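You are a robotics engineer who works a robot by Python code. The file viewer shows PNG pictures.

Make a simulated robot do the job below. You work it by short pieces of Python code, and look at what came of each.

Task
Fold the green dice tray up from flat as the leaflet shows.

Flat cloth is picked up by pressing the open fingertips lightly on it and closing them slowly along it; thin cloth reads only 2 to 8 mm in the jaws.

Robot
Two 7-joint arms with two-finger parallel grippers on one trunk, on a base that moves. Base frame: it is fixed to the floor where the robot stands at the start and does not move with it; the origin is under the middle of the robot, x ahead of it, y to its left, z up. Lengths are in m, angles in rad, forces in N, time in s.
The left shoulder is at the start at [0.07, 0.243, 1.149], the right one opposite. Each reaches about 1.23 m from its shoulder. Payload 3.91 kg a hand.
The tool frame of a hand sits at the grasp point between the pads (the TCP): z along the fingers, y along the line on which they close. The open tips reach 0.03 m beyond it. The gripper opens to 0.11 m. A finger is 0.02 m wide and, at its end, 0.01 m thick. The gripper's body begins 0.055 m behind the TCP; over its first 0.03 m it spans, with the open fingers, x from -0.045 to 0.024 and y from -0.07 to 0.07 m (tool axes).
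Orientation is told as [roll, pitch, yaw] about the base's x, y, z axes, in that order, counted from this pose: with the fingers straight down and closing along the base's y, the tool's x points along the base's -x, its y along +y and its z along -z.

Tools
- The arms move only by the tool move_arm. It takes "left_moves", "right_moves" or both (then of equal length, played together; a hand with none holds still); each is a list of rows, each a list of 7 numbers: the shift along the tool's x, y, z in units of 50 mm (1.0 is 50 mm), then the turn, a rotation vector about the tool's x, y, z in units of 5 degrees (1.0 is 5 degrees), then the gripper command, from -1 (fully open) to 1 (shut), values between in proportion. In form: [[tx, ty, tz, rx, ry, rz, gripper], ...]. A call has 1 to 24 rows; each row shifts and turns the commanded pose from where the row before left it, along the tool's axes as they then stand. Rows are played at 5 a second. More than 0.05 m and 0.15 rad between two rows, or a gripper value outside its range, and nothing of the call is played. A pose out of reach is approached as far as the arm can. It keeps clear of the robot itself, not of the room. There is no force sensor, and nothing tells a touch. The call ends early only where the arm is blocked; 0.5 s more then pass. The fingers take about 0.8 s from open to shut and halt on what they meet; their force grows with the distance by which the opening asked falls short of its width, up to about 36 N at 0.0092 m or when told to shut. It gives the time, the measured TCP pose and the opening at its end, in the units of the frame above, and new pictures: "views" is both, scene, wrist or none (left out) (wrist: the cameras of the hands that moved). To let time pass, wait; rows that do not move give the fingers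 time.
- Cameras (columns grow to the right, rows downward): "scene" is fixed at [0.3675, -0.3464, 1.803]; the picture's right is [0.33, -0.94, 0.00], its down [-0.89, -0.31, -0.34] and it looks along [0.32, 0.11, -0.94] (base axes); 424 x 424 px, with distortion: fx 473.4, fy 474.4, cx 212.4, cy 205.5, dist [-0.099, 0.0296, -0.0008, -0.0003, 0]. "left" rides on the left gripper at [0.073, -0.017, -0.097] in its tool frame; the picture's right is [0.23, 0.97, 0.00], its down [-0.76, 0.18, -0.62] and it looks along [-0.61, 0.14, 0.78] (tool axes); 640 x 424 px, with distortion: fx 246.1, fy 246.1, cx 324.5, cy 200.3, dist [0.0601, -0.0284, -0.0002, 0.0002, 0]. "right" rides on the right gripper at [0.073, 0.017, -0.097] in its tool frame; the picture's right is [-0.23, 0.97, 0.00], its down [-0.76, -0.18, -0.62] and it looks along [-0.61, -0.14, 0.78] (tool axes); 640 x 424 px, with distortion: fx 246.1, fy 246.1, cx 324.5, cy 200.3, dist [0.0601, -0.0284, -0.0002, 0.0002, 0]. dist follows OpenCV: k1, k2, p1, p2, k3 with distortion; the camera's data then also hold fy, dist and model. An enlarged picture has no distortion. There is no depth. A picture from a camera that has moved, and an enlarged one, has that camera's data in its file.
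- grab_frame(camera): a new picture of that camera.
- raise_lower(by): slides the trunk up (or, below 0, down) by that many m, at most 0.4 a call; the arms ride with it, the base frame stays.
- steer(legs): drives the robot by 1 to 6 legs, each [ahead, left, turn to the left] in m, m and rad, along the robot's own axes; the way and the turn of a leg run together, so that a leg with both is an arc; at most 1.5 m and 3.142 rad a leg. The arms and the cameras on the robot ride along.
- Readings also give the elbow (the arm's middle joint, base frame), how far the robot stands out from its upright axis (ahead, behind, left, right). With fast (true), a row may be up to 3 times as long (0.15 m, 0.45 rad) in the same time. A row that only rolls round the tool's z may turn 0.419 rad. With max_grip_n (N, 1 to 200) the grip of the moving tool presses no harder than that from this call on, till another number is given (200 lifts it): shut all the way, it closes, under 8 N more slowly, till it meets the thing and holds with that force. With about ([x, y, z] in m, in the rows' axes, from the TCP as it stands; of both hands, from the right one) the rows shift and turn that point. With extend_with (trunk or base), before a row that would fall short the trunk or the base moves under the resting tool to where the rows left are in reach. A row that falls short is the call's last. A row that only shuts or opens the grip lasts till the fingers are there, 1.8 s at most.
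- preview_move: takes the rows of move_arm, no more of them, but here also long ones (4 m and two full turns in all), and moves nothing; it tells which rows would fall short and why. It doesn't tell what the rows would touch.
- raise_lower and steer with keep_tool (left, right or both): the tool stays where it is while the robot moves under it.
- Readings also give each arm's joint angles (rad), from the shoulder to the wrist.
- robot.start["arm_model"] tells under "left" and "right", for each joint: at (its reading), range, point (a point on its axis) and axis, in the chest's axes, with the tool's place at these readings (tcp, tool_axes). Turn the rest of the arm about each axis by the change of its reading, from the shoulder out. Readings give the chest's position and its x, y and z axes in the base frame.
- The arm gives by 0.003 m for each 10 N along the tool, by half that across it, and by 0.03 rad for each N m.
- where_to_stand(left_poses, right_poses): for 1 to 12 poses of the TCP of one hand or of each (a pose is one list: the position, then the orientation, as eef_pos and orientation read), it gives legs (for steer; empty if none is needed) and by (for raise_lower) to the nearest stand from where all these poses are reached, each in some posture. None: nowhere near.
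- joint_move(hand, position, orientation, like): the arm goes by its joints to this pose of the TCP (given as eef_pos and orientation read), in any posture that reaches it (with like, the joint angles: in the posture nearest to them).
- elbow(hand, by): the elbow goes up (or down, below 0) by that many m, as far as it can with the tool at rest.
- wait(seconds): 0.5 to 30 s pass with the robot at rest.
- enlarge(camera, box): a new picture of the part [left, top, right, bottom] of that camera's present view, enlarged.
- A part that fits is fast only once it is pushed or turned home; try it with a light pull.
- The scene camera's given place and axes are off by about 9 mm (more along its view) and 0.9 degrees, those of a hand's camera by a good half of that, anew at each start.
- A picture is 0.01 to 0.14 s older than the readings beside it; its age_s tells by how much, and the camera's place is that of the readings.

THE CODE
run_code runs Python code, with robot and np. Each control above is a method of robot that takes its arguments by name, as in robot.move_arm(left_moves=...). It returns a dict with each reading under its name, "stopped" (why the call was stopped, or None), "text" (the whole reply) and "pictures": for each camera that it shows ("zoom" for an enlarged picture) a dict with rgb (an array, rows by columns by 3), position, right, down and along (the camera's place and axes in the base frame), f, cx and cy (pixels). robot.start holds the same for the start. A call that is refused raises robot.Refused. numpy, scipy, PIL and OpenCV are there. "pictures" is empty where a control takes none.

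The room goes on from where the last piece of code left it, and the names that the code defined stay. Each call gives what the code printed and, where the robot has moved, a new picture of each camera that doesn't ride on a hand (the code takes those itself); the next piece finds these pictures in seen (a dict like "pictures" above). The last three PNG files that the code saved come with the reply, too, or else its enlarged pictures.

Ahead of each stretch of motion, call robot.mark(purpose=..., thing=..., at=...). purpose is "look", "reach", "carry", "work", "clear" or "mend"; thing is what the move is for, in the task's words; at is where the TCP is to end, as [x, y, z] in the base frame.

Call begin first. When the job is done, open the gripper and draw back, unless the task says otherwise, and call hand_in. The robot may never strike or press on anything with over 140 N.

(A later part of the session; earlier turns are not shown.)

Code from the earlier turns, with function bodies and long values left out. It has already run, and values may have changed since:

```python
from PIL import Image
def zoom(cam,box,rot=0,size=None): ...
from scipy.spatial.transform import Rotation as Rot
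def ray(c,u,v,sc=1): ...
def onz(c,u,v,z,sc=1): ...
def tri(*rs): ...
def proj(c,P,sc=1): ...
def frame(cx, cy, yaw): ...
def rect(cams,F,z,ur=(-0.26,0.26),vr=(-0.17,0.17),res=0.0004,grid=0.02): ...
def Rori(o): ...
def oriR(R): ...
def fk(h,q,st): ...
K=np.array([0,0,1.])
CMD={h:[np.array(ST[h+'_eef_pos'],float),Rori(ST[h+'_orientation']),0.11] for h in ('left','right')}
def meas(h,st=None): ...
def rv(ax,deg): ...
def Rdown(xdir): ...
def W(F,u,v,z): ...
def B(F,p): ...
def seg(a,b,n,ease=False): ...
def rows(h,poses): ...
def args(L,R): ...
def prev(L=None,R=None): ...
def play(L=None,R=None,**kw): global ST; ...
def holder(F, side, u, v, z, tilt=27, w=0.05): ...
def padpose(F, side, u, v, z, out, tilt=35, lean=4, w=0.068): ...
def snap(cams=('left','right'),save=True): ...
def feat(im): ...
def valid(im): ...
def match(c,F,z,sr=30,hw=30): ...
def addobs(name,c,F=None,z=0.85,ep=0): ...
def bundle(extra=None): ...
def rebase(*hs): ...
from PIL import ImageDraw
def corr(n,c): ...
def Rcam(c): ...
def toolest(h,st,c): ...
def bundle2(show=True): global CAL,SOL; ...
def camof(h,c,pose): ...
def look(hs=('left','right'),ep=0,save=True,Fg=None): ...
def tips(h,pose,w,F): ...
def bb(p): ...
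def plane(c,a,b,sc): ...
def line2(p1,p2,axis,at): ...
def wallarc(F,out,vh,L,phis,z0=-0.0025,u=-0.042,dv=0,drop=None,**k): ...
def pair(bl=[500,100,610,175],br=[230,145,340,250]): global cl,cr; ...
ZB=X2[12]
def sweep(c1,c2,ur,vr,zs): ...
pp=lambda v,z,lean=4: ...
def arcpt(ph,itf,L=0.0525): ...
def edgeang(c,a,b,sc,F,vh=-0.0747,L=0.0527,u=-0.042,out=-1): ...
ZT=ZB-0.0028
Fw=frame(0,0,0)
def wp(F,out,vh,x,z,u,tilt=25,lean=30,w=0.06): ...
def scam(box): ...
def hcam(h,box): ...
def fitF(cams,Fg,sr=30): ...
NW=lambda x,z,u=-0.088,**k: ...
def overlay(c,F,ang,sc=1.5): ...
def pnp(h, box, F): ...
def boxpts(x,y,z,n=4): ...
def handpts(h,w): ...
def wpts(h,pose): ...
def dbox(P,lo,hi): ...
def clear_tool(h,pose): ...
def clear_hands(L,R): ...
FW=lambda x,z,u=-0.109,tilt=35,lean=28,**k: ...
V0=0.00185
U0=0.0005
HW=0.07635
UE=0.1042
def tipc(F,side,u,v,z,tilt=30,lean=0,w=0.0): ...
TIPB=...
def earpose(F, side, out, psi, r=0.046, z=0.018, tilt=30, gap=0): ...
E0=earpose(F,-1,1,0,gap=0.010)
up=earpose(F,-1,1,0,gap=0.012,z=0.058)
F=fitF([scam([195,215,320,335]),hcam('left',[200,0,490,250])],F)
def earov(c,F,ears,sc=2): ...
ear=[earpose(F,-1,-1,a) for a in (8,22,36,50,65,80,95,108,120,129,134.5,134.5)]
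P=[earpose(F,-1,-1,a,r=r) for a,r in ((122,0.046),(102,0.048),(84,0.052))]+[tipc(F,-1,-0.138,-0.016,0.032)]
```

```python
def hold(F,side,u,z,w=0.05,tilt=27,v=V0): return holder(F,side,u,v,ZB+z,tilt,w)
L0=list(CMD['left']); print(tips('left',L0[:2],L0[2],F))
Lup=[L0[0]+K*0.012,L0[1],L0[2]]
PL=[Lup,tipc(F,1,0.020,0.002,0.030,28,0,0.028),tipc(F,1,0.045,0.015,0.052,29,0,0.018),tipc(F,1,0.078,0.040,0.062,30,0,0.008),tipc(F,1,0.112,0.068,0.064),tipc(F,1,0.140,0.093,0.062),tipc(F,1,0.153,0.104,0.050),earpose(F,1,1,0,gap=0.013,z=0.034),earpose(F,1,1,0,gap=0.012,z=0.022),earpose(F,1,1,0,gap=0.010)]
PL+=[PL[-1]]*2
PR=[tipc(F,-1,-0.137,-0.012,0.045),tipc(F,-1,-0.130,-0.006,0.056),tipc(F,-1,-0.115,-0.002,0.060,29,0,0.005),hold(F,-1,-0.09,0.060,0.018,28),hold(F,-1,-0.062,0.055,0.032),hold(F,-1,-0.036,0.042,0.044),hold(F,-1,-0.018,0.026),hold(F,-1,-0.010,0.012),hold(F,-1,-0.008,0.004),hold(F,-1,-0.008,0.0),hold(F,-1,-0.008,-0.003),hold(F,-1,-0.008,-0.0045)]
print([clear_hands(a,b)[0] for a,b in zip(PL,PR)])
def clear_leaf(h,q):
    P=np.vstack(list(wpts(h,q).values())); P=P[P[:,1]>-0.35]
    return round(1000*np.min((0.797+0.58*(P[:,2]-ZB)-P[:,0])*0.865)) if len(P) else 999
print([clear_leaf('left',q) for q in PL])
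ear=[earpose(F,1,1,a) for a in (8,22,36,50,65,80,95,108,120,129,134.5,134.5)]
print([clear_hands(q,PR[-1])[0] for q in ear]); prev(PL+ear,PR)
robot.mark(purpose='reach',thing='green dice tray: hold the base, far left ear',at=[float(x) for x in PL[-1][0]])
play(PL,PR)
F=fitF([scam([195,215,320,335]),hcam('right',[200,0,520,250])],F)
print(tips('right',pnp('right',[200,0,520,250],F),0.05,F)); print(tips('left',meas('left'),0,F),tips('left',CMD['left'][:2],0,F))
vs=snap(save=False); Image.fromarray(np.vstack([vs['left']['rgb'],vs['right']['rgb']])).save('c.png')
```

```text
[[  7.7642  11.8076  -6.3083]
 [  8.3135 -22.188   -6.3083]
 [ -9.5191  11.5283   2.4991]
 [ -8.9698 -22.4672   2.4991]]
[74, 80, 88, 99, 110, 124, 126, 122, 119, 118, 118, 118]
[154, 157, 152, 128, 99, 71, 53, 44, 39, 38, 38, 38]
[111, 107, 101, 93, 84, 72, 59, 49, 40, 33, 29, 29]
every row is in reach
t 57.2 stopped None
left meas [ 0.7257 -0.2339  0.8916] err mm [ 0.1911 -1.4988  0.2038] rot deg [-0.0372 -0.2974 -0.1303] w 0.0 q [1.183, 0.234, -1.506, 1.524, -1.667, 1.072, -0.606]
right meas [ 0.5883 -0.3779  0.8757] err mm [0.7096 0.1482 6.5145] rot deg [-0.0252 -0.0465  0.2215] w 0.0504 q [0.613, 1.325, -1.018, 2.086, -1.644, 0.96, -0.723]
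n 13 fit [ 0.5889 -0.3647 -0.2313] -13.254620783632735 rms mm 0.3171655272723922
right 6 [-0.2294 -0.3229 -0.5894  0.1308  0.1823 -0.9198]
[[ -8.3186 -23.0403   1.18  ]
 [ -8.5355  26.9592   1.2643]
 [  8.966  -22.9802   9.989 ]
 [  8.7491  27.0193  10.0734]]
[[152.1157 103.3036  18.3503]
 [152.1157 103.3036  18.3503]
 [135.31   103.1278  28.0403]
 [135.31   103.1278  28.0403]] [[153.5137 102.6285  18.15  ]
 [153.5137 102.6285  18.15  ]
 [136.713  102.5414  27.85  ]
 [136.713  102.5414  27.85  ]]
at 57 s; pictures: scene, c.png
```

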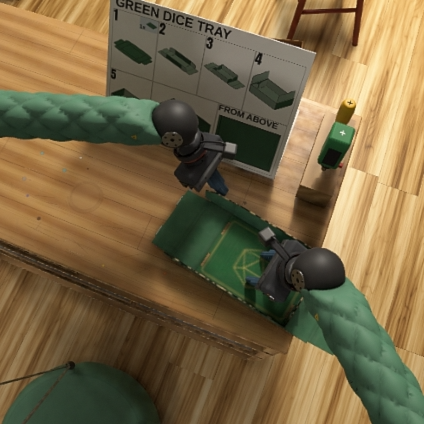

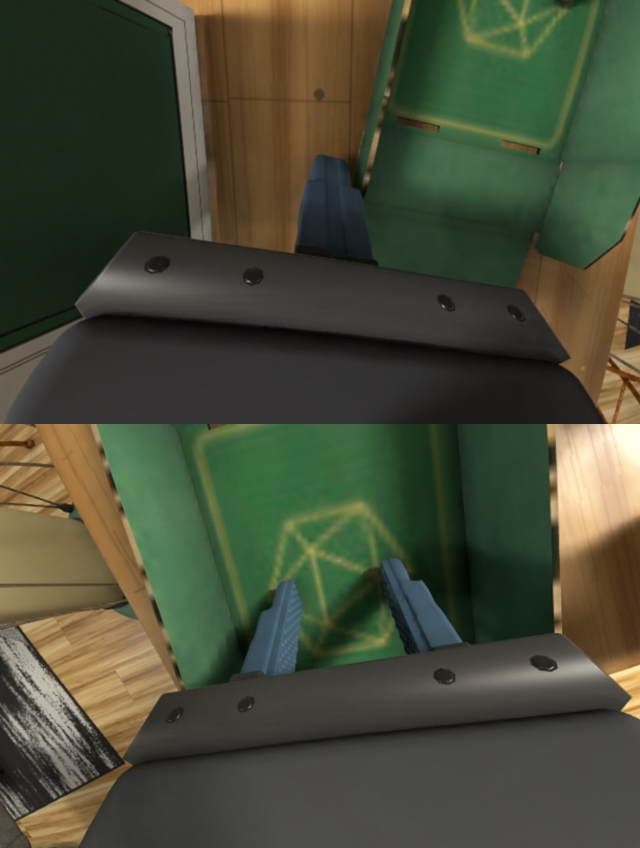

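```python
ear=[earpose(F,1,1,a) for a in (5,20,35,50,65,80,95,108,120,129,135,135)]
robot.mark(purpose='work',thing='green dice tray: fold in the far left ear',at=[float(x) for x in ear[-1][0]])
play(ear,None)
earov(hcam('left',[140,20,460,230]),F,[(1,1,(120,130,140))],1.5).save('b.png')
P=[earpose(F,1,1,a,r=r) for a,r in ((122,0.046),(102,0.048),(84,0.052))]+[tipc(F,1,0.142,0.012,0.026)]
robot.mark(purpose='clear',thing='green dice tray: far left ear',at=[float(x) for x in P[-1][0]])
play(P,None)
earov(hcam('left',[140,20,460,230]),F,[(1,1,(80,90,100))],1.5).save('c.png')
```

```text
t 59.7 stopped None
left meas [ 0.645  -0.2794  0.8907] err mm [ 1.8618  0.5329 -0.6962] rot deg [-0.0009 -0.1528  0.0023] w 0.0 q [1.166, 0.19, -1.545, 1.642, -1.782, 1.056, -0.405]
right meas [ 0.5883 -0.378   0.8756] err mm [0.7096 0.0482 6.4145] rot deg [ 0.0981 -0.0236  0.0183] w 0.0504 q [0.613, 1.323, -1.018, 2.084, -1.641, 0.962, -0.724]
t 61.1 stopped None
left meas [ 0.6346 -0.2221  0.8968] err mm [ 0.0381  0.9739 -2.5962] rot deg [ 0.0318 -0.2627 -0.0552] w 0.0 q [1.169, 0.297, -1.548, 1.751, -1.778, 1.052, -0.401]
right meas [ 0.5884 -0.3781  0.8756] err mm [ 0.8096 -0.0518  6.4145] rot deg [ 0.0742 -0.1228 -0.0338] w 0.0501 q [0.611, 1.323, -1.019, 2.082, -1.641, 0.958, -0.726]
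at 61 s; pictures: scene, b.png, c.png
```

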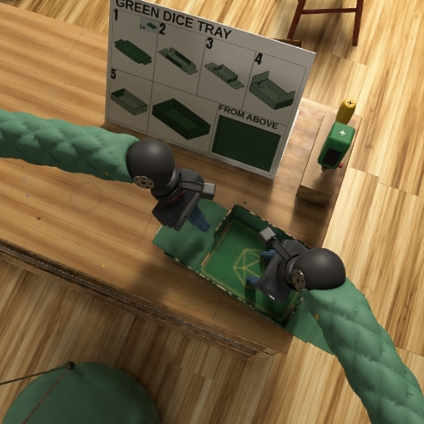

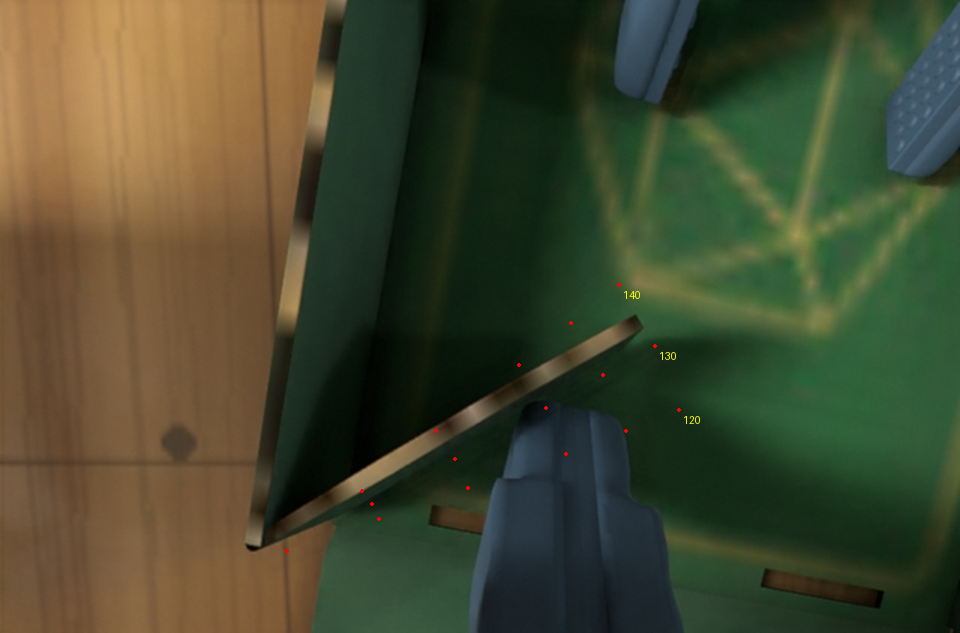

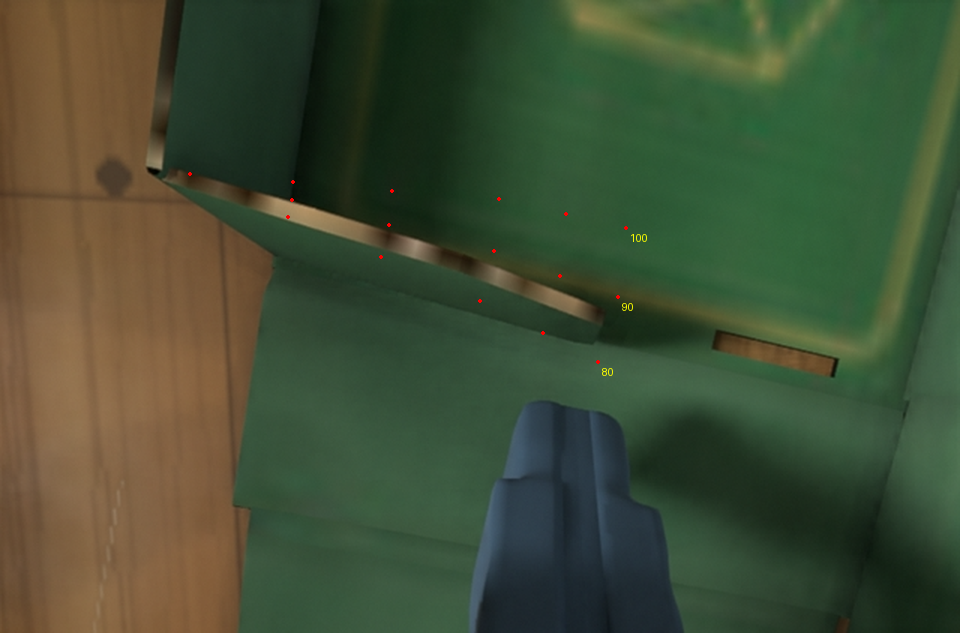

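```python
P=[tipc(F,1,0.148,-0.015,0.042),tipc(F,1,0.153,-0.045,0.057),tipc(F,1,0.155,-0.075,0.062),tipc(F,1,0.155,-0.096,0.056),tipc(F,1,0.155,-0.103,0.04),earpose(F,1,-1,0,gap=0.012,z=0.025),earpose(F,1,-1,0,gap=0.007,z=0.019)]
ear=[earpose(F,1,-1,a,z=0.019) for a in (8,22,36,50,65,80,95,108,120,129,135.5,135.5)]
print([clear_hands(q,CMD['right'])[0] for q in ear]); prev(P+ear,None)
robot.mark(purpose='work',thing='green dice tray: fold in the near left ear',at=[float(x) for x in ear[-1][0]])
play(P+ear,None)
earov(hcam('left',[200,20,520,230]),F,[(1,-1,(120,130,140))],1.5).save('b.png')
P=[earpose(F,1,-1,a,r=r,z=0.02) for a,r in ((122,0.046),(102,0.047),(84,0.048))]+[tipc(F,1,0.145,-0.028,0.028)]
robot.mark(purpose='clear',thing='green dice tray: near left ear',at=[float(x) for x in P[-1][0]])
play(P,None)
earov(hcam('left',[130,20,450,230]),F,[(1,1,(80,90,100)),(1,-1,(80,90,100))],1.5).save('c.png')
```

```text
[100, 98, 95, 89, 80, 68, 55, 45, 36, 28, 23, 23]
every row is in reach
t 64.9 stopped None
left meas [ 0.581  -0.267   0.8907] err mm [-0.4865 -1.1884 -1.6962] rot deg [ 0.0991 -0.2276 -0.0266] w 0.0 q [1.157, 0.229, -1.581, 1.791, -1.862, 1.047, -0.272]
right meas [ 0.5888 -0.3783  0.8756] err mm [ 1.2096 -0.2518  6.4145] rot deg [ 0.0741 -0.1229 -0.0911] w 0.0501 q [0.613, 1.323, -1.018, 2.084, -1.642, 0.96, -0.723]
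t 66.2 stopped None
left meas [ 0.5952 -0.2101  0.8988] err mm [-1.1153  0.8826 -2.5962] rot deg [-0.1238 -0.1746  0.0311] w 0.0 q [1.164, 0.328, -1.566, 1.85, -1.826, 1.051, -0.323]
right meas [ 0.5888 -0.3783  0.8756] err mm [ 1.2096 -0.2518  6.4145] rot deg [ 0.0742 -0.1228 -0.0338] w 0.0501 q [0.613, 1.323, -1.018, 2.082, -1.641, 0.96, -0.724]
at 66 s; pictures: scene, b.png, c.png
```

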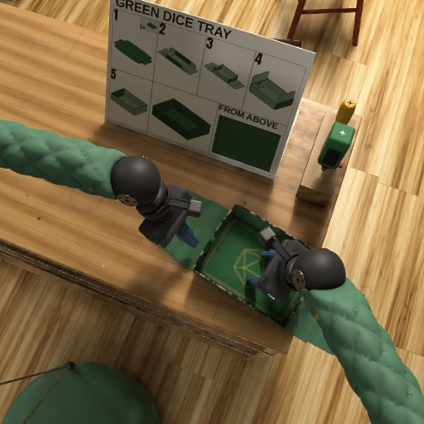

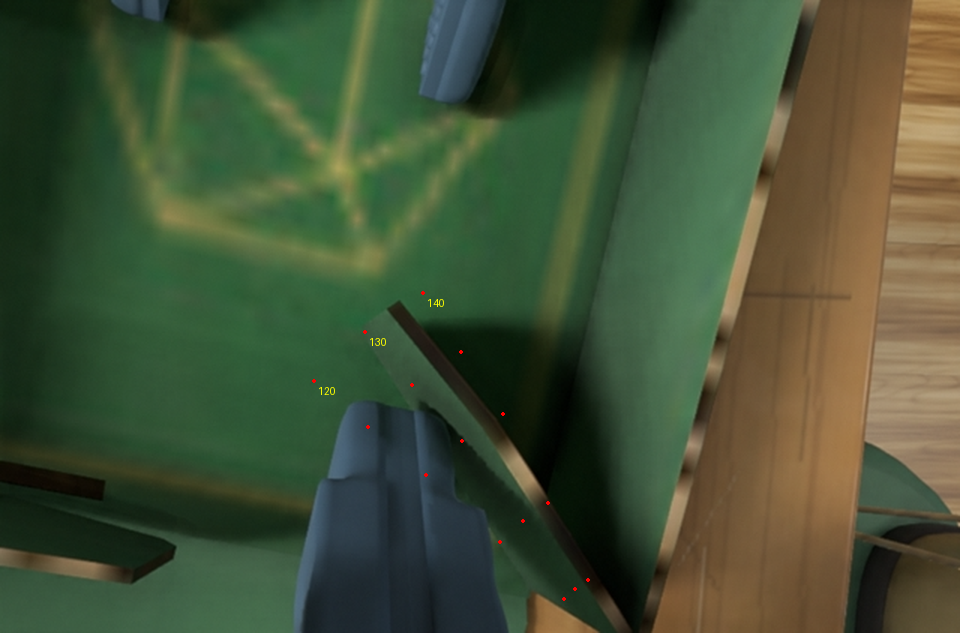

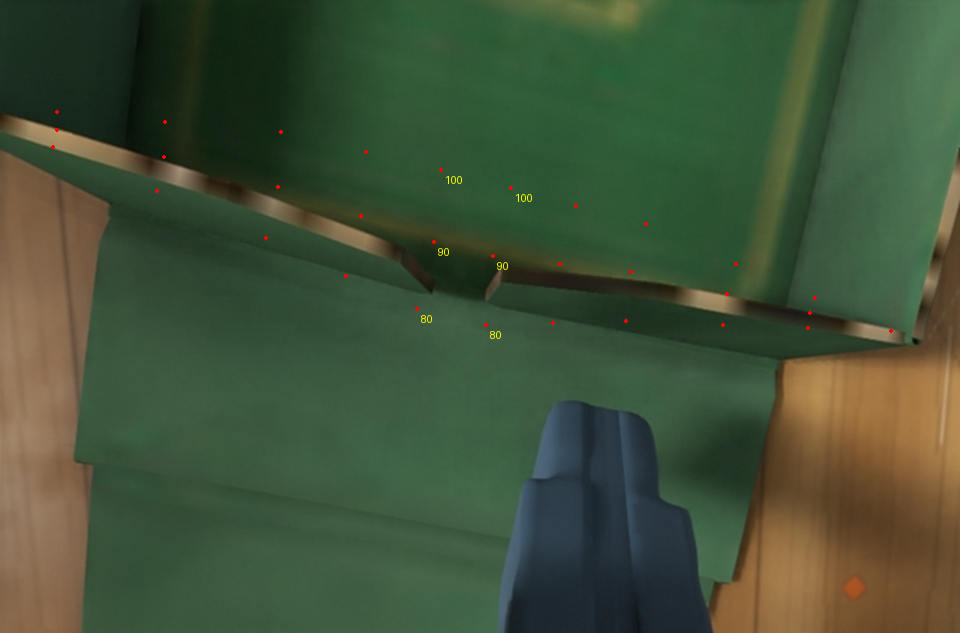

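```python
cz=scam([0,215,160,375]); cz2=scam([140,260,300,420])
rect([cz,cz2],Fw,ZT,(-0.50,0.0),(0.40,0.52),0.0005,0.02).save('a.png')
UH=0.1073
def apose(F,side,s,z,v,tilt=35,w=0.0):
    # +x tip edge of the closed fingers at s (outward from the end wall's hinge), z, v
    R=rv(np.cross(K,side*F[1]),tilt)@Rdown(-side*F[1])
    return [W(F,U0+side*(UH+s),v,ZB+z)-R@np.array([0.0097,0,0.03]),R,w]
def fy(F): return np.arctan2(F[2][1],F[2][0])
def carry(q,Fa,Fb):
    Q=Rot.from_rotvec([0,0,fy(Fb)-fy(Fa)]).as_matrix(); return [Fb[0]+Q@(q[0]-Fa[0]),Q@q[1],q[2]]
def fint(Fa,Fb,s): return frame(*(Fa[0][:2]+(Fb[0]-Fa[0])[:2]*s),fy(Fa)+(fy(Fb)-fy(Fa))*s)
F3=frame(0.530,-0.365,np.radians(14))
R0=list(CMD['right']); Ru=[R0[0]+K*0.0012,R0[1],R0[2]]
Lt=apose(F,1,0.124,0.028,-0.062); n=12
ss=[0.5*s+0.5*(3*s*s-2*s**3) for s in np.arange(1,n+1)/n]
PR=[carry(Ru,F,fint(F,F3,s)) for s in ss]+[carry(R0,F,F3)]
PL=[carry(q,F,fint(F,F3,s)) for q,s in zip(seg(CMD['left'],Lt,n,True),ss)]
arc=[(0.1,-0.014),(0.0985,0.017),(0.082,0.047),(0.05,0.071),(0.014,0.079),(-0.016,0.076)]
prev(PL+[PL[-1]]+[apose(F3,1,s,z,-0.06) for s,z in arc],PR)
robot.mark(purpose='carry',thing='green dice tray: left end flap over the table edge',at=[float(x) for x in PR[-1][0]])
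play(PL,PR)
Fg=fitF([hcam('right',[200,0,520,250])],F3,sr=45); F=fitF([scam([180,230,320,370]),hcam('right',[200,0,520,250])],Fg)
rect([scam([110,200,330,420])],F,ZB,(-0.02,0.28),(-0.14,0.12),0.0003,0.02).save('b.png')
vs=snap(save=False); Image.fromarray(np.vstack([vs['left']['rgb'],vs['right']['rgb']])).save('c.png')
```

```text
every row is in reach
t 69.0 stopped None
left meas [ 0.4091 -0.1313  0.8884] err mm [ 1.4209 -0.6213 -1.0263] rot deg [-0.0626 -0.257  -0.1301] w 0.0 q [0.892, 0.501, -1.583, 2.335, -2.524, 1.176, 0.485]
right meas [ 0.5358 -0.3777  0.8742] err mm [ 0.83   -0.257   5.0145] rot deg [ 0.2095  0.0504 -0.3646] w 0.0498 q [0.604, 1.34, -1.03, 2.1, -1.503, 1.115, -1.213]
Traceback (most recent call last):
  File "code53", line 23, in <module>
    Fg=fitF([hcam('right',[200,0,520,250])],F3,sr=45); F=fitF([scam([180,230,320,370]),hcam('right',[200,0,520,250])],Fg)
  File "code33", line 13, in fitF
    s=least_squares(f,[Fg[0][0],Fg[0][1],y0],loss='soft_l1',f_scale=0.0005)
  File "code33", line 12, in <lambda>
    f=lambda x:(A@np.array([[np.cos(x[2]),np.sin(x[2])],[-np.sin(x[2]),np.cos(x[2])]])+x[:2]-Bq).ravel()
                ~^~~~~~~~~~~~~~~~~~~~~~~~~~~~~~~~~~~~~~~~~~~~~~~~~~~~~~~~~~~~~~~~~~~~~
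ValueError: matmul: Input operand 1 has a mismatch in its core dimension 0, with gufunc signature (n?,k),(k,m?)->(n?,m?) (size 2 is different from 0)
at 69 s; pictures: scene, a.png
```

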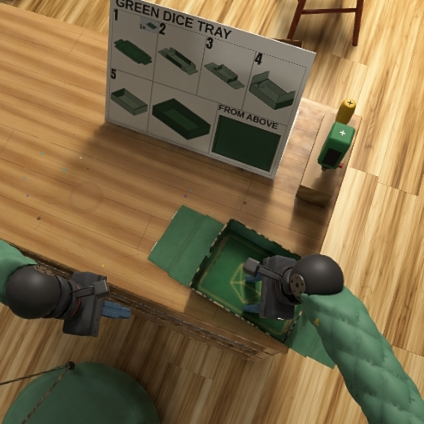

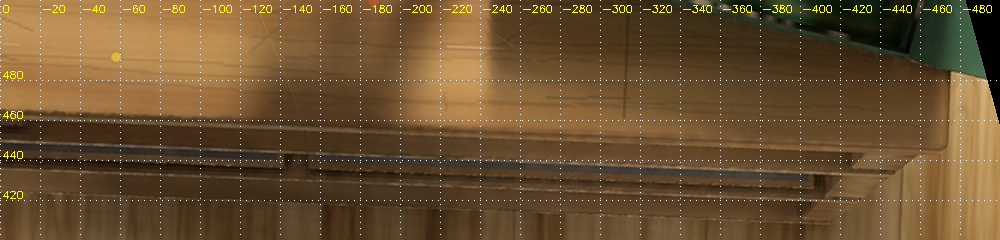

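```python
cs=scam([130,185,350,385]); Image.fromarray(cs['rgb']).resize((848,848)).save('a.png')
rect([cs],Fw,ZB,(-0.58,-0.10),(0.40,0.72),0.0005,0.02).save('b.png')
vs=snap(save=False); Image.fromarray(np.vstack([vs['left']['rgb'],vs['right']['rgb']])).save('c.png')
```

```text
at 69 s; pictures: a.png, b.png, c.png
```

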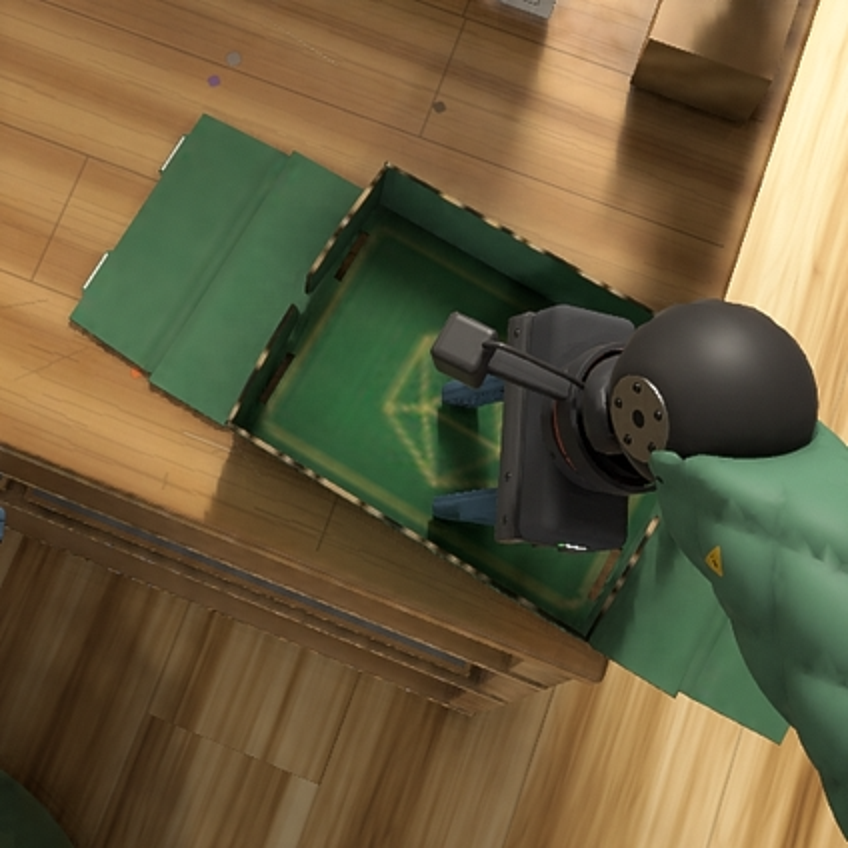

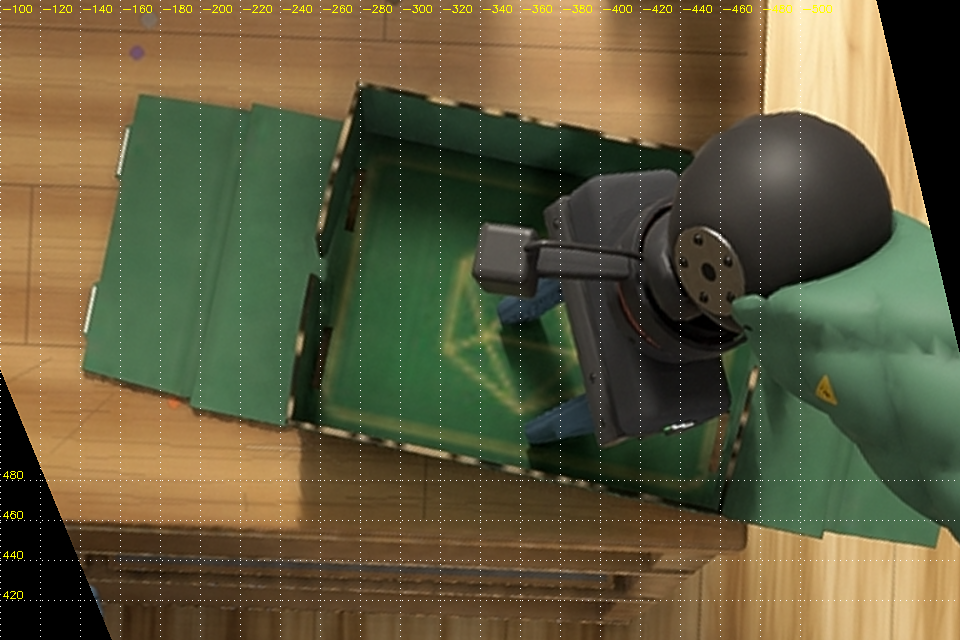

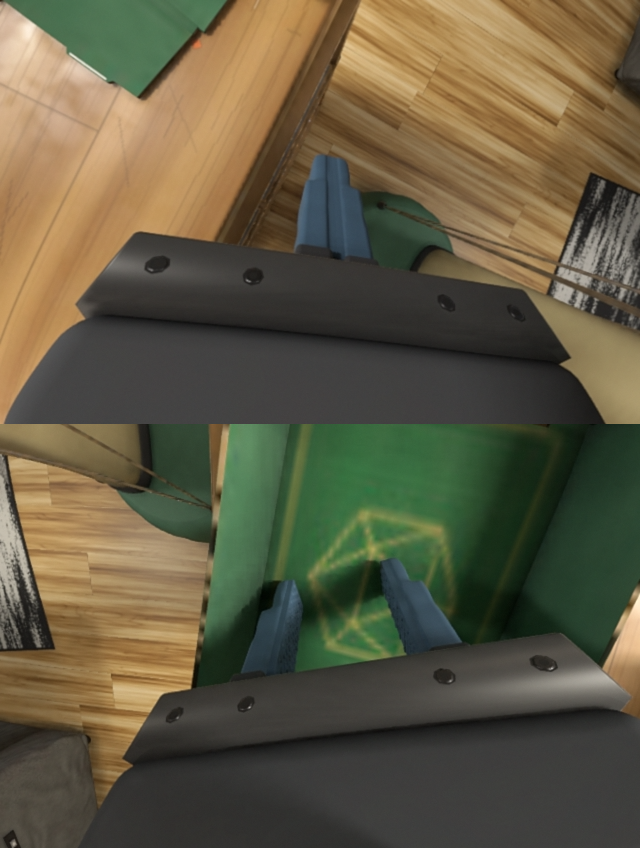

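```python
Fg=frame(0.558,-0.366,np.radians(-11.3))
Fg=fitF([hcam('right',[240,20,580,250]),scam([180,230,320,370])],Fg); F=fitF([hcam('right',[240,20,580,250]),scam([180,230,320,370])],Fg)
print(tips('right',meas('right'),0.05,F))
VN=-0.0767
G=tipc(F,1,0.068,VN,0.028,35,0,0.028); Gup=tipc(F,1,0.085,VN,0.062,35,0,0.028)
m=seg(CMD['left'],Gup,9,True)
for j,q in enumerate(m): q[0]=q[0]+K*0.022*np.sin(np.pi*min(1,(j+1)/9)**0.8)
PL=m+seg(Gup,G,3,True)
for q in PL: print(tips('left',q[:2],q[2],F)[:2].round(0).tolist(),clear_hands(q,CMD['right']))
F4=frame(0.545,-0.360,np.radians(14))
Rh=hold(F4,-1,-0.008,0.005)
ss=[0.5*s+0.5*(3*s*s-2*s**3) for s in np.arange(1,11)/10]
Gc=[G[0],G[1],0.0]
CL_=[carry(Gc,F,fint(F,F4,s)) for s in ss]; Ru=[CMD['right'][0]+K*0.0095,CMD['right'][1],0.05]; CR_=seg(Ru,Rh,10,True)
for a,b,s in zip(CL_,CR_,ss): print(clear_hands(a,b),tips('right',b[:2],0.085,fint(F,F4,s))[:,1].round(0))
prev(PL+CL_,[CMD['right']]*len(PL)+CR_)
```

```text
n 7 fit [ 0.5577 -0.3686 -0.2066] -11.837362458374304 rms mm 0.17964013122959352
n 7 fit [ 0.5577 -0.3685 -0.2076] -11.892072290269466 rms mm 0.18715989116098902
[[-19.5469 -44.3481   0.6696]
 [  1.766    0.882    0.6696]
 [ -3.9405 -51.702    9.542 ]
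 [ 17.3724  -6.472    9.542 ]]
[[186.0, -182.0, 32.0], [185.0, -184.0, 32.0]] (189, 'cam', 'cam')
[[175.0, -169.0, 43.0], [174.0, -174.0, 43.0]] (172, 'cam', 'cam')
[[162.0, -154.0, 52.0], [160.0, -162.0, 52.0]] (153, 'cam', 'cam')
[[148.0, -136.0, 58.0], [145.0, -148.0, 58.0]] (132, 'cam', 'cam')
[[133.0, -118.0, 63.0], [130.0, -134.0, 63.0]] (111, 'cam', 'cam')
[[118.0, -101.0, 66.0], [115.0, -121.0, 66.0]] (92, 'cam', 'cam')
[[104.0, -85.0, 66.0], [103.0, -108.0, 66.0]] (76, 'cam', 'cam')
[[93.0, -72.0, 65.0], [92.0, -98.0, 65.0]] (63, 'cam', 'cam')
[[85.0, -63.0, 62.0], [85.0, -91.0, 62.0]] (53, 'cam', 'cam')
[[80.0, -63.0, 52.0], [80.0, -91.0, 52.0]] (43, 'cam', 'cam')
[[73.0, -63.0, 38.0], [73.0, -91.0, 38.0]] (31, 'cam', 'cam')
[[68.0, -63.0, 28.0], [68.0, -91.0, 28.0]] (24, 'cam', 'cam')
(24, 'cam', 'cam') [-60.  18. -67.  11.]
(24, 'cam', 'cam') [-58.  21. -65.  14.]
(22, 'cam', 'cam') [-56.  24. -62.  18.]
(21, 'cam', 'cam') [-54.  28. -59.  23.]
(22, 'cam', 'cam') [-52.  31. -56.  27.]
(24, 'cam', 'cam') [-49.  35. -52.  32.]
(28, 'cam', 'cam') [-46.  38. -48.  36.]
(31, 'cam', 'cam') [-44.  41. -45.  40.]
(35, 'cam', 'cam') [-42.  43. -43.  42.]
(37, 'cam', 'cam') [-41.  44. -41.  44.]
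every row is in reach
at 69 s; pictures: scene, 242_zoom.png, 243_zoom.png, 244_zoom.png
```

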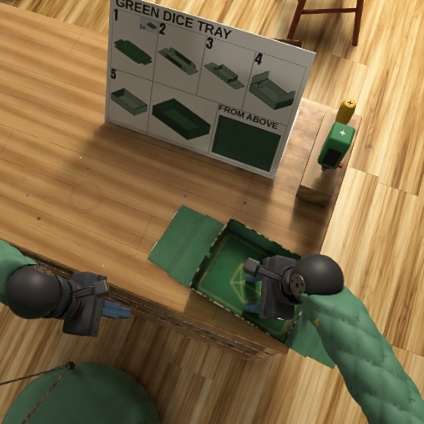

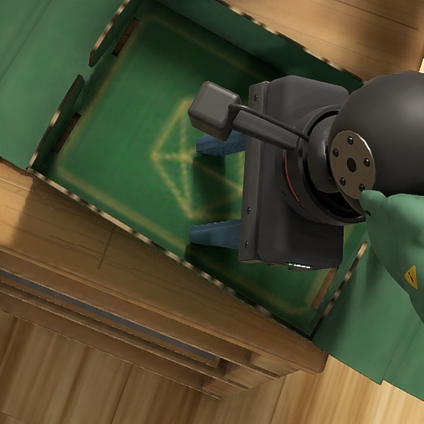

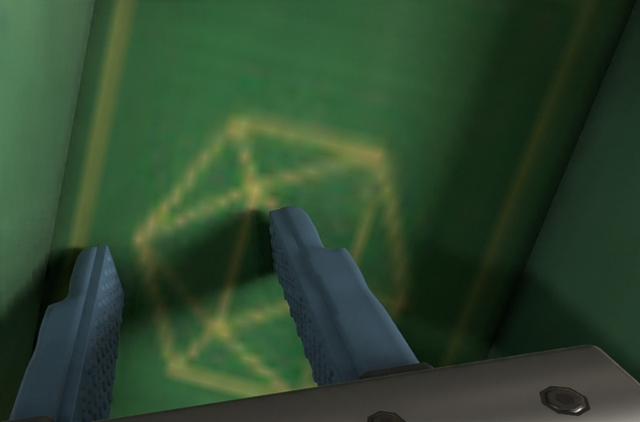

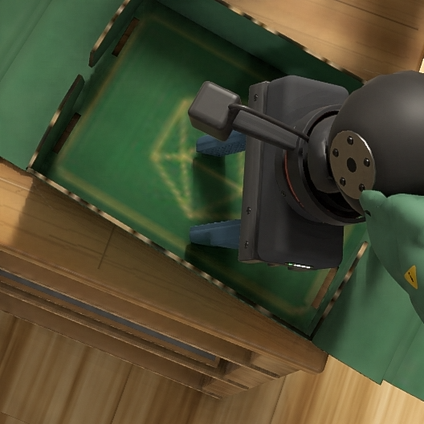

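```python
G=tipc(F,1,0.073,VN,0.030,37,0,0.028); Gup=tipc(F,1,0.087,VN,0.063,37,0,0.028)
m=seg(CMD['left'],Gup,9,True)
for j,q in enumerate(m): q[0]=q[0]+K*0.022*np.sin(np.pi*min(1,(j+1)/9)**0.8)
PL=m+seg(Gup,G,3,True); Gc=[G[0],G[1],0.0]
robot.mark(purpose='mend',thing='green dice tray: grip the near long wall',at=[float(x) for x in G[0]])
play(PL,[CMD['right']]*10+seg(CMD['right'],Ru,2))
play([Gc],None,max_grip_n=15)
vs=snap(save=False); Image.fromarray(np.vstack([vs['left']['rgb'],vs['right']['rgb']])).save('c.png')
Fn=fitF([hcam('right',[240,20,580,250]),scam([180,230,320,370])],F)
```

```text
t 72.1 stopped None
left meas [ 0.5002 -0.27    0.9019] err mm [ 0.4126  1.4315 -0.4927] rot deg [-0.3025  0.0175 -0.1511] w 0.0278 q [1.086, 0.262, -1.583, 1.955, -1.997, 0.967, -0.117]
right meas [ 0.5341 -0.377   0.88  ] err mm [-0.87    0.443   1.3145] rot deg [ 0.0625  0.1724 -0.401 ] w 0.0501 q [0.609, 1.346, -1.025, 2.114, -1.501, 1.122, -1.201]
t 74.5 stopped None
left meas [ 0.5002 -0.2701  0.902 ] err mm [ 0.4126  1.3315 -0.3927] rot deg [-0.0973 -0.1196 -0.0821] w 0.0024 q [1.087, 0.26, -1.583, 1.955, -1.997, 0.97, -0.113]
right meas [ 0.5341 -0.377   0.8799] err mm [-0.87    0.443   1.2145] rot deg [ 0.0625  0.1724 -0.401 ] w 0.0501 q [0.609, 1.346, -1.025, 2.114, -1.501, 1.122, -1.201]
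n 5 fit [ 0.556  -0.3674 -0.2119] -12.142586104910633 rms mm 0.20280478007085093
at 75 s; pictures: scene, c.png
```

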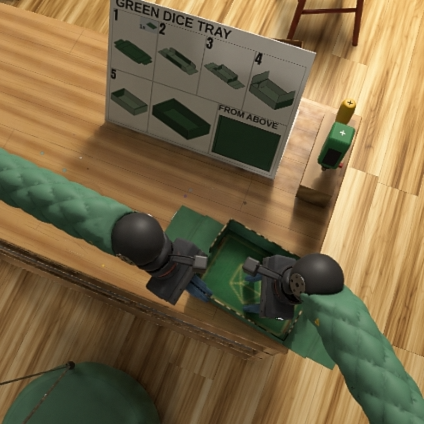

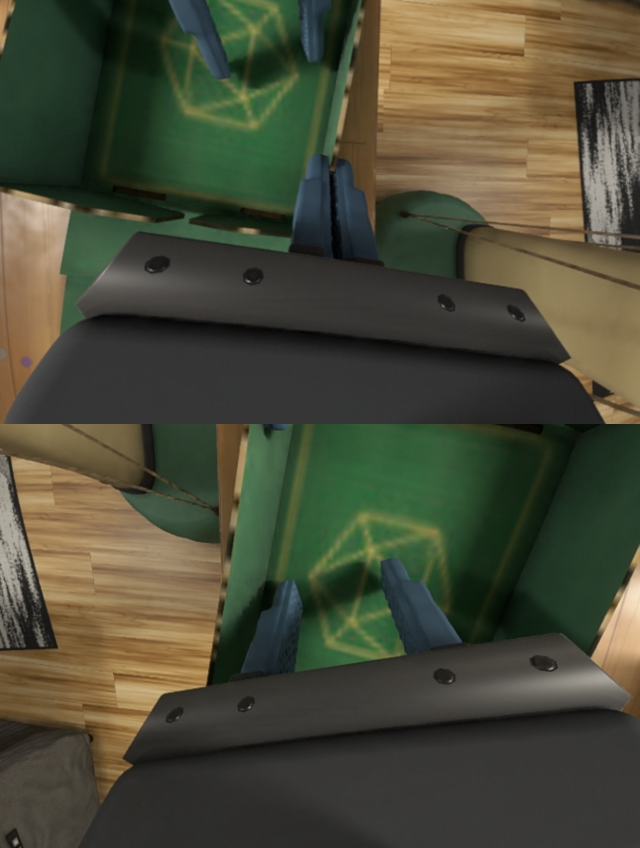

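```python
F=Fn
CL_=[carry(Gc,F,fint(F,F4,s)) for s in ss]; CR_=seg(CMD['right'],Rh,10,True)
CR_+=[hold(F4,-1,-0.008,z) for z in (0.0,-0.003,-0.005)]
print([clear_hands(a,b)[0] for a,b in zip(CL_,CR_)])
robot.mark(purpose='carry',thing='green dice tray: left end flap over the table edge',at=[float(x) for x in CL_[-1][0]])
play(CL_,CR_)
F=fitF([hcam('right',[200,0,520,250]),scam([180,230,320,370])],F4)
G4=list(CMD['left']); Go=[G4[0],G4[1],0.024]
PL=[Go,[G4[0]+K*0.004,G4[1],0.024],tipc(F,1,0.080,VN,0.050,37,0,0.024),tipc(F,1,0.097,VN,0.063,36,0,0.02),tipc(F,1,0.13,-0.074,0.063,35,0,0.008),apose(F,1,0.05,0.064,-0.068),apose(F,1,0.085,0.048,-0.062),apose(F,1,0.111,0.028,-0.060),apose(F,1,0.121,0.012,-0.060)]
for q in PL: print(tips('left',q[:2],q[2],F)[:2].round(0).tolist())
prev(PL+[apose(F,1,s,z,-0.06) for s,z in arc],None)
robot.mark(purpose='reach',thing='green dice tray: left end wall',at=[float(x) for x in PL[-1][0]])
play(PL,None)
rect([scam([110,200,330,420])],F,ZB,(-0.02,0.28),(-0.14,0.12),0.0003,0.02).save('b.png')
vs=snap(save=False); Image.fromarray(np.vstack([vs['left']['rgb'],vs['right']['rgb']])).save('c.png')
```

```text
[34, 34, 33, 32, 32, 33, 35, 38, 40, 42]
t 77.3 stopped None
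left meas [ 0.4538 -0.2983  0.9018] err mm [ 1.537   0.332  -0.5927] rot deg [ 0.1209 -0.3    -0.0747] w 0.0024 q [0.949, 0.182, -1.559, 2.059, -2.489, 1.189, 0.524]
right meas [ 0.5494 -0.3723  0.8737] err mm [-0.4698 -0.4154  5.0145] rot deg [-0.2604  0.0406 -0.037 ] w 0.05 q [0.623, 1.307, -1.021, 2.082, -1.513, 1.152, -1.203]
n 10 fit [ 0.5462 -0.3612  0.2487] 14.24985025202428 rms mm 0.28379230971340114
[[73.0, -64.0, 30.0], [73.0, -88.0, 30.0]]
[[73.0, -64.0, 34.0], [73.0, -88.0, 34.0]]
[[80.0, -65.0, 50.0], [80.0, -89.0, 50.0]]
[[97.0, -67.0, 63.0], [97.0, -87.0, 63.0]]
[[130.0, -70.0, 63.0], [130.0, -78.0, 63.0]]
[[174.0, -68.0, 53.0], [174.0, -68.0, 53.0]]
[[209.0, -62.0, 37.0], [209.0, -62.0, 37.0]]
[[235.0, -60.0, 17.0], [235.0, -60.0, 17.0]]
[[245.0, -60.0, 1.0], [245.0, -60.0, 1.0]]
every row is in reach
t 80.0 stopped None
left meas [ 0.4265 -0.1306  0.8711] err mm [ 0.9646 -0.7714 -2.3263] rot deg [-0.1069 -0.0756  0.1187] w 0.0001 q [0.904, 0.51, -1.599, 2.293, -2.519, 1.131, 0.476]
right meas [ 0.5496 -0.3724  0.8736] err mm [-0.2698 -0.5154  4.9145] rot deg [-0.1491  0.0683 -0.0942] w 0.05 q [0.62, 1.307, -1.021, 2.075, -1.506, 1.15, -1.213]
at 80 s; pictures: scene, b.png, c.png
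```

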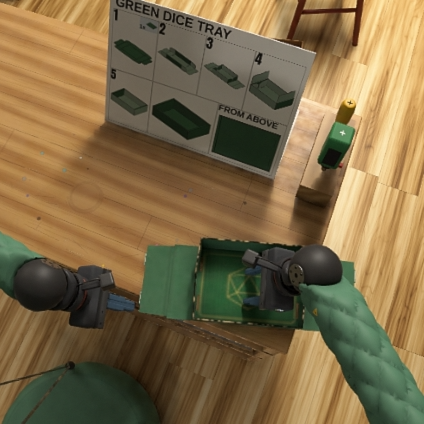

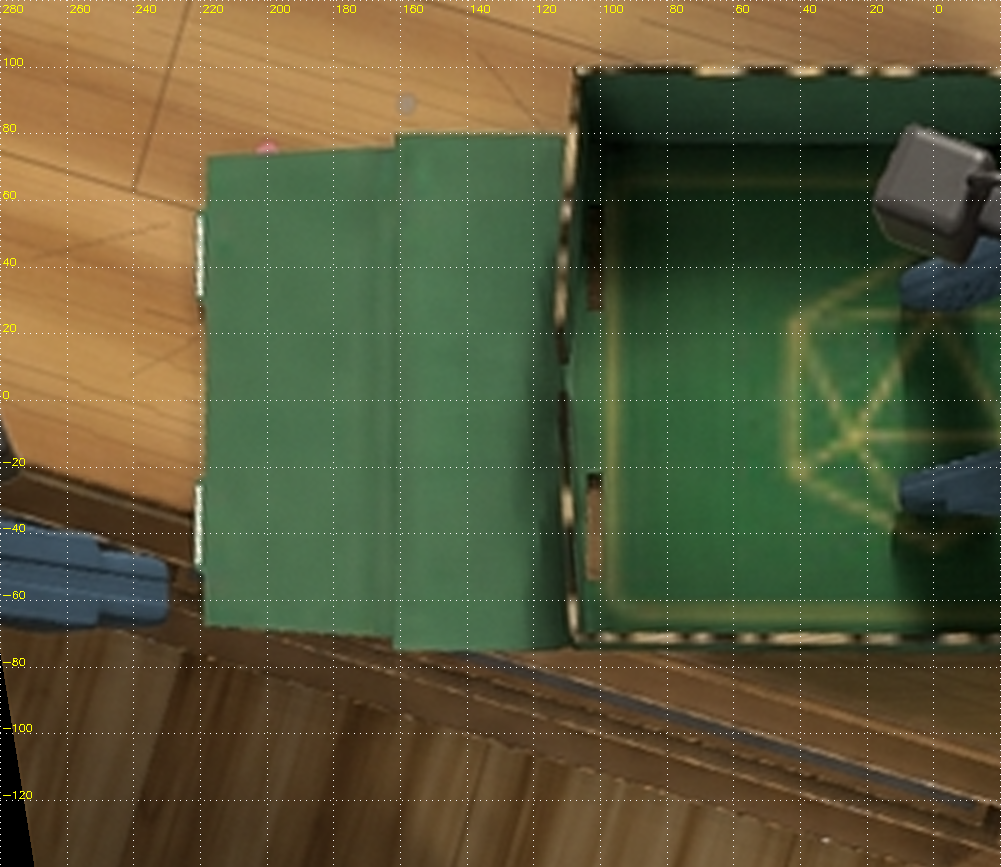

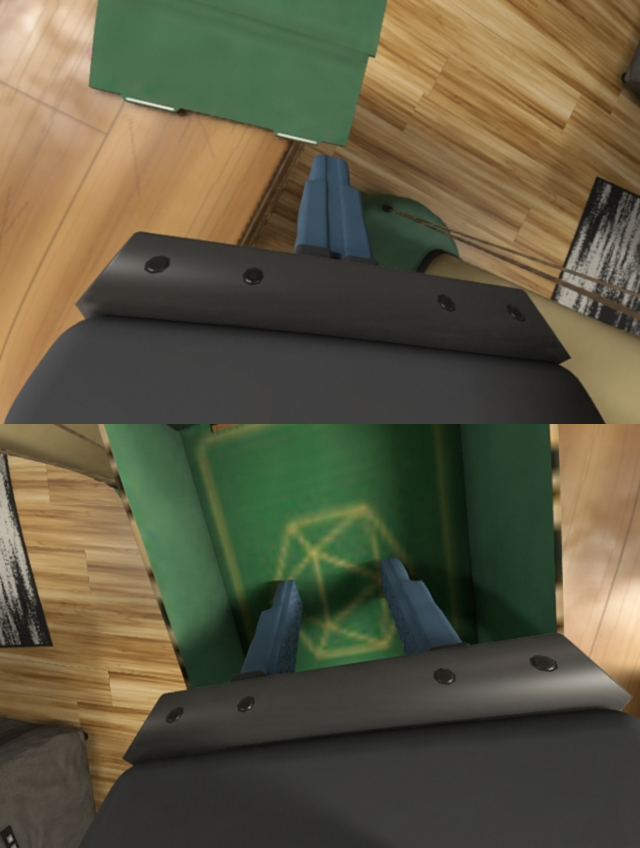

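```python
AP=lambda s,z,v: apose(F,1,s,z+0.0015,v)
PL=[AP(0.119,-0.002,-0.058),AP(0.113,-0.012,-0.057),AP(0.103,-0.014,-0.057),AP(0.1015,-0.002,-0.057),AP(0.0985,0.017,-0.056),AP(0.092,0.0335,-0.052),AP(0.0823,0.0475,-0.047),AP(0.0676,0.061,-0.043),AP(0.05,0.071,-0.04)]
robot.mark(purpose='work',thing='green dice tray: raise the left end wall',at=[float(x) for x in PL[-1][0]])
play(PL,None)
vs=snap(save=False); Image.fromarray(np.vstack([vs['left']['rgb'],vs['right']['rgb']])).save('c.png')
Image.fromarray(scam([120,215,260,355])['rgb']).resize((848,848)).save('a.png')
```

```text
t 82.3 stopped None
left meas [ 0.4649 -0.193   0.9322] err mm [ 2.5033  0.721  -1.7263] rot deg [ 0.0713 -0.0787  0.2087] w 0.0001 q [0.998, 0.375, -1.525, 2.225, -2.388, 1.204, 0.494]
right meas [ 0.5503 -0.373   0.8745] err mm [ 0.4302 -1.1154  5.8145] rot deg [-0.2912 -0.0728  0.0831] w 0.0496 q [0.621, 1.307, -1.021, 2.079, -1.513, 1.15, -1.208]
at 82 s; pictures: scene, c.png, a.png
```

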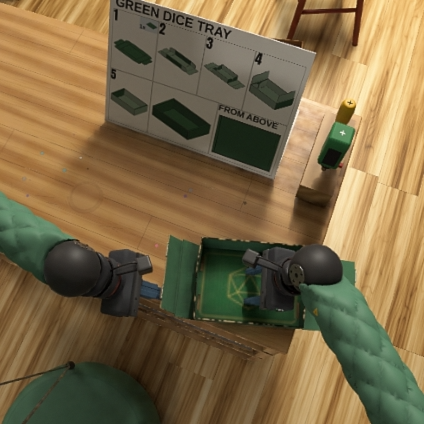

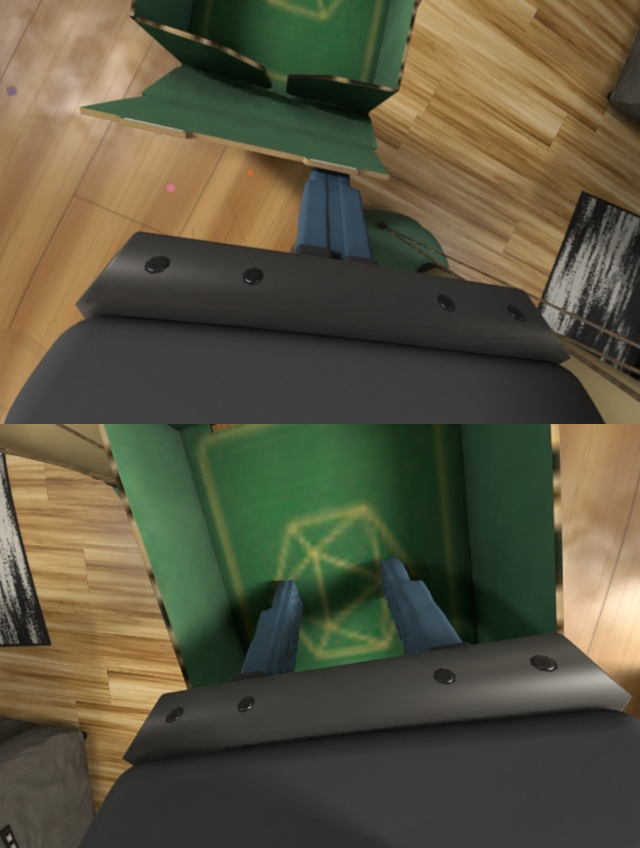

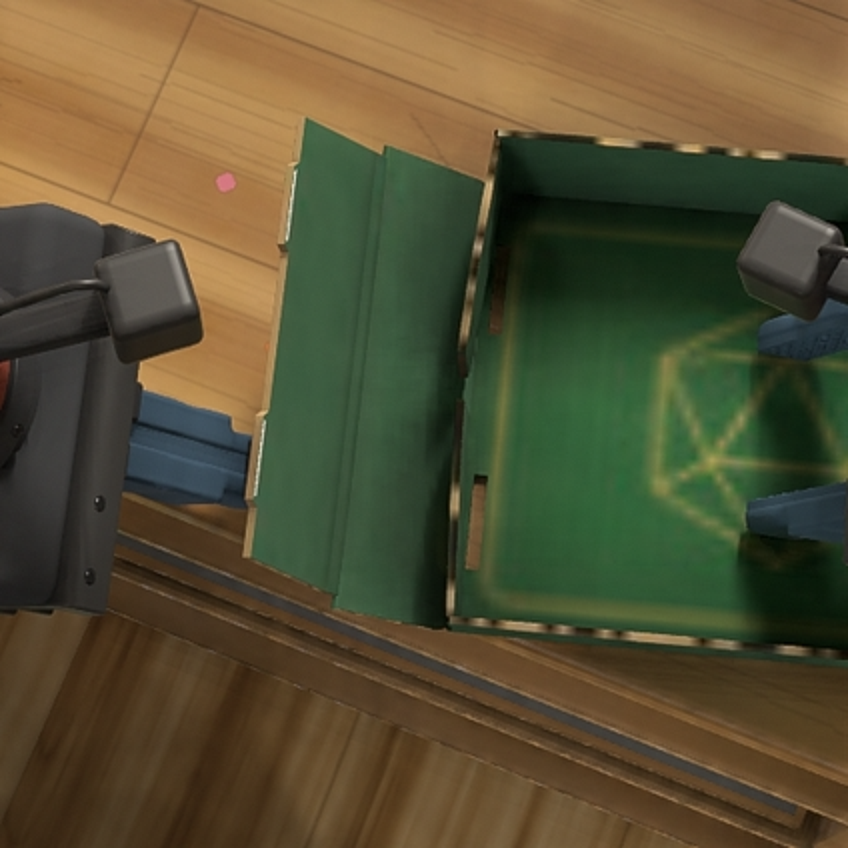

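```python
PL=[AP(0.033,0.076,-0.034),AP(0.016,0.078,-0.028),AP(0.001,0.077,-0.024),AP(-0.008,0.0755,-0.022),AP(-0.012,0.075,-0.022)]
robot.mark(purpose='work',thing='green dice tray: raise the left end wall',at=[float(x) for x in PL[-1][0]])
play(PL,None)
vs=snap(save=False); Image.fromarray(np.vstack([vs['left']['rgb'],vs['right']['rgb']])).save('c.png')
cs=scam([140,220,255,335]); Image.fromarray(cs['rgb']).resize((848,848)).save('a.png')
F=fitF([hcam('right',[200,0,520,250]),scam([180,230,320,370])],F)
```

```text
t 83.7 stopped None
left meas [ 0.4948 -0.2479  0.9362] err mm [-0.3042  1.4827 -1.7263] rot deg [-0.1185 -0.0303  0.2004] w 0.0001 q [1.028, 0.274, -1.511, 2.1, -2.347, 1.19, 0.473]
right meas [ 0.5503 -0.3729  0.8745] err mm [ 0.4302 -1.0154  5.8145] rot deg [-0.4024 -0.1004  0.0258] w 0.0496 q [0.621, 1.309, -1.021, 2.08, -1.515, 1.15, -1.208]
n 9 fit [ 0.5475 -0.3626  0.2449] 14.031638608964151 rms mm 0.19107954047269898
at 84 s; pictures: scene, c.png, a.png
```

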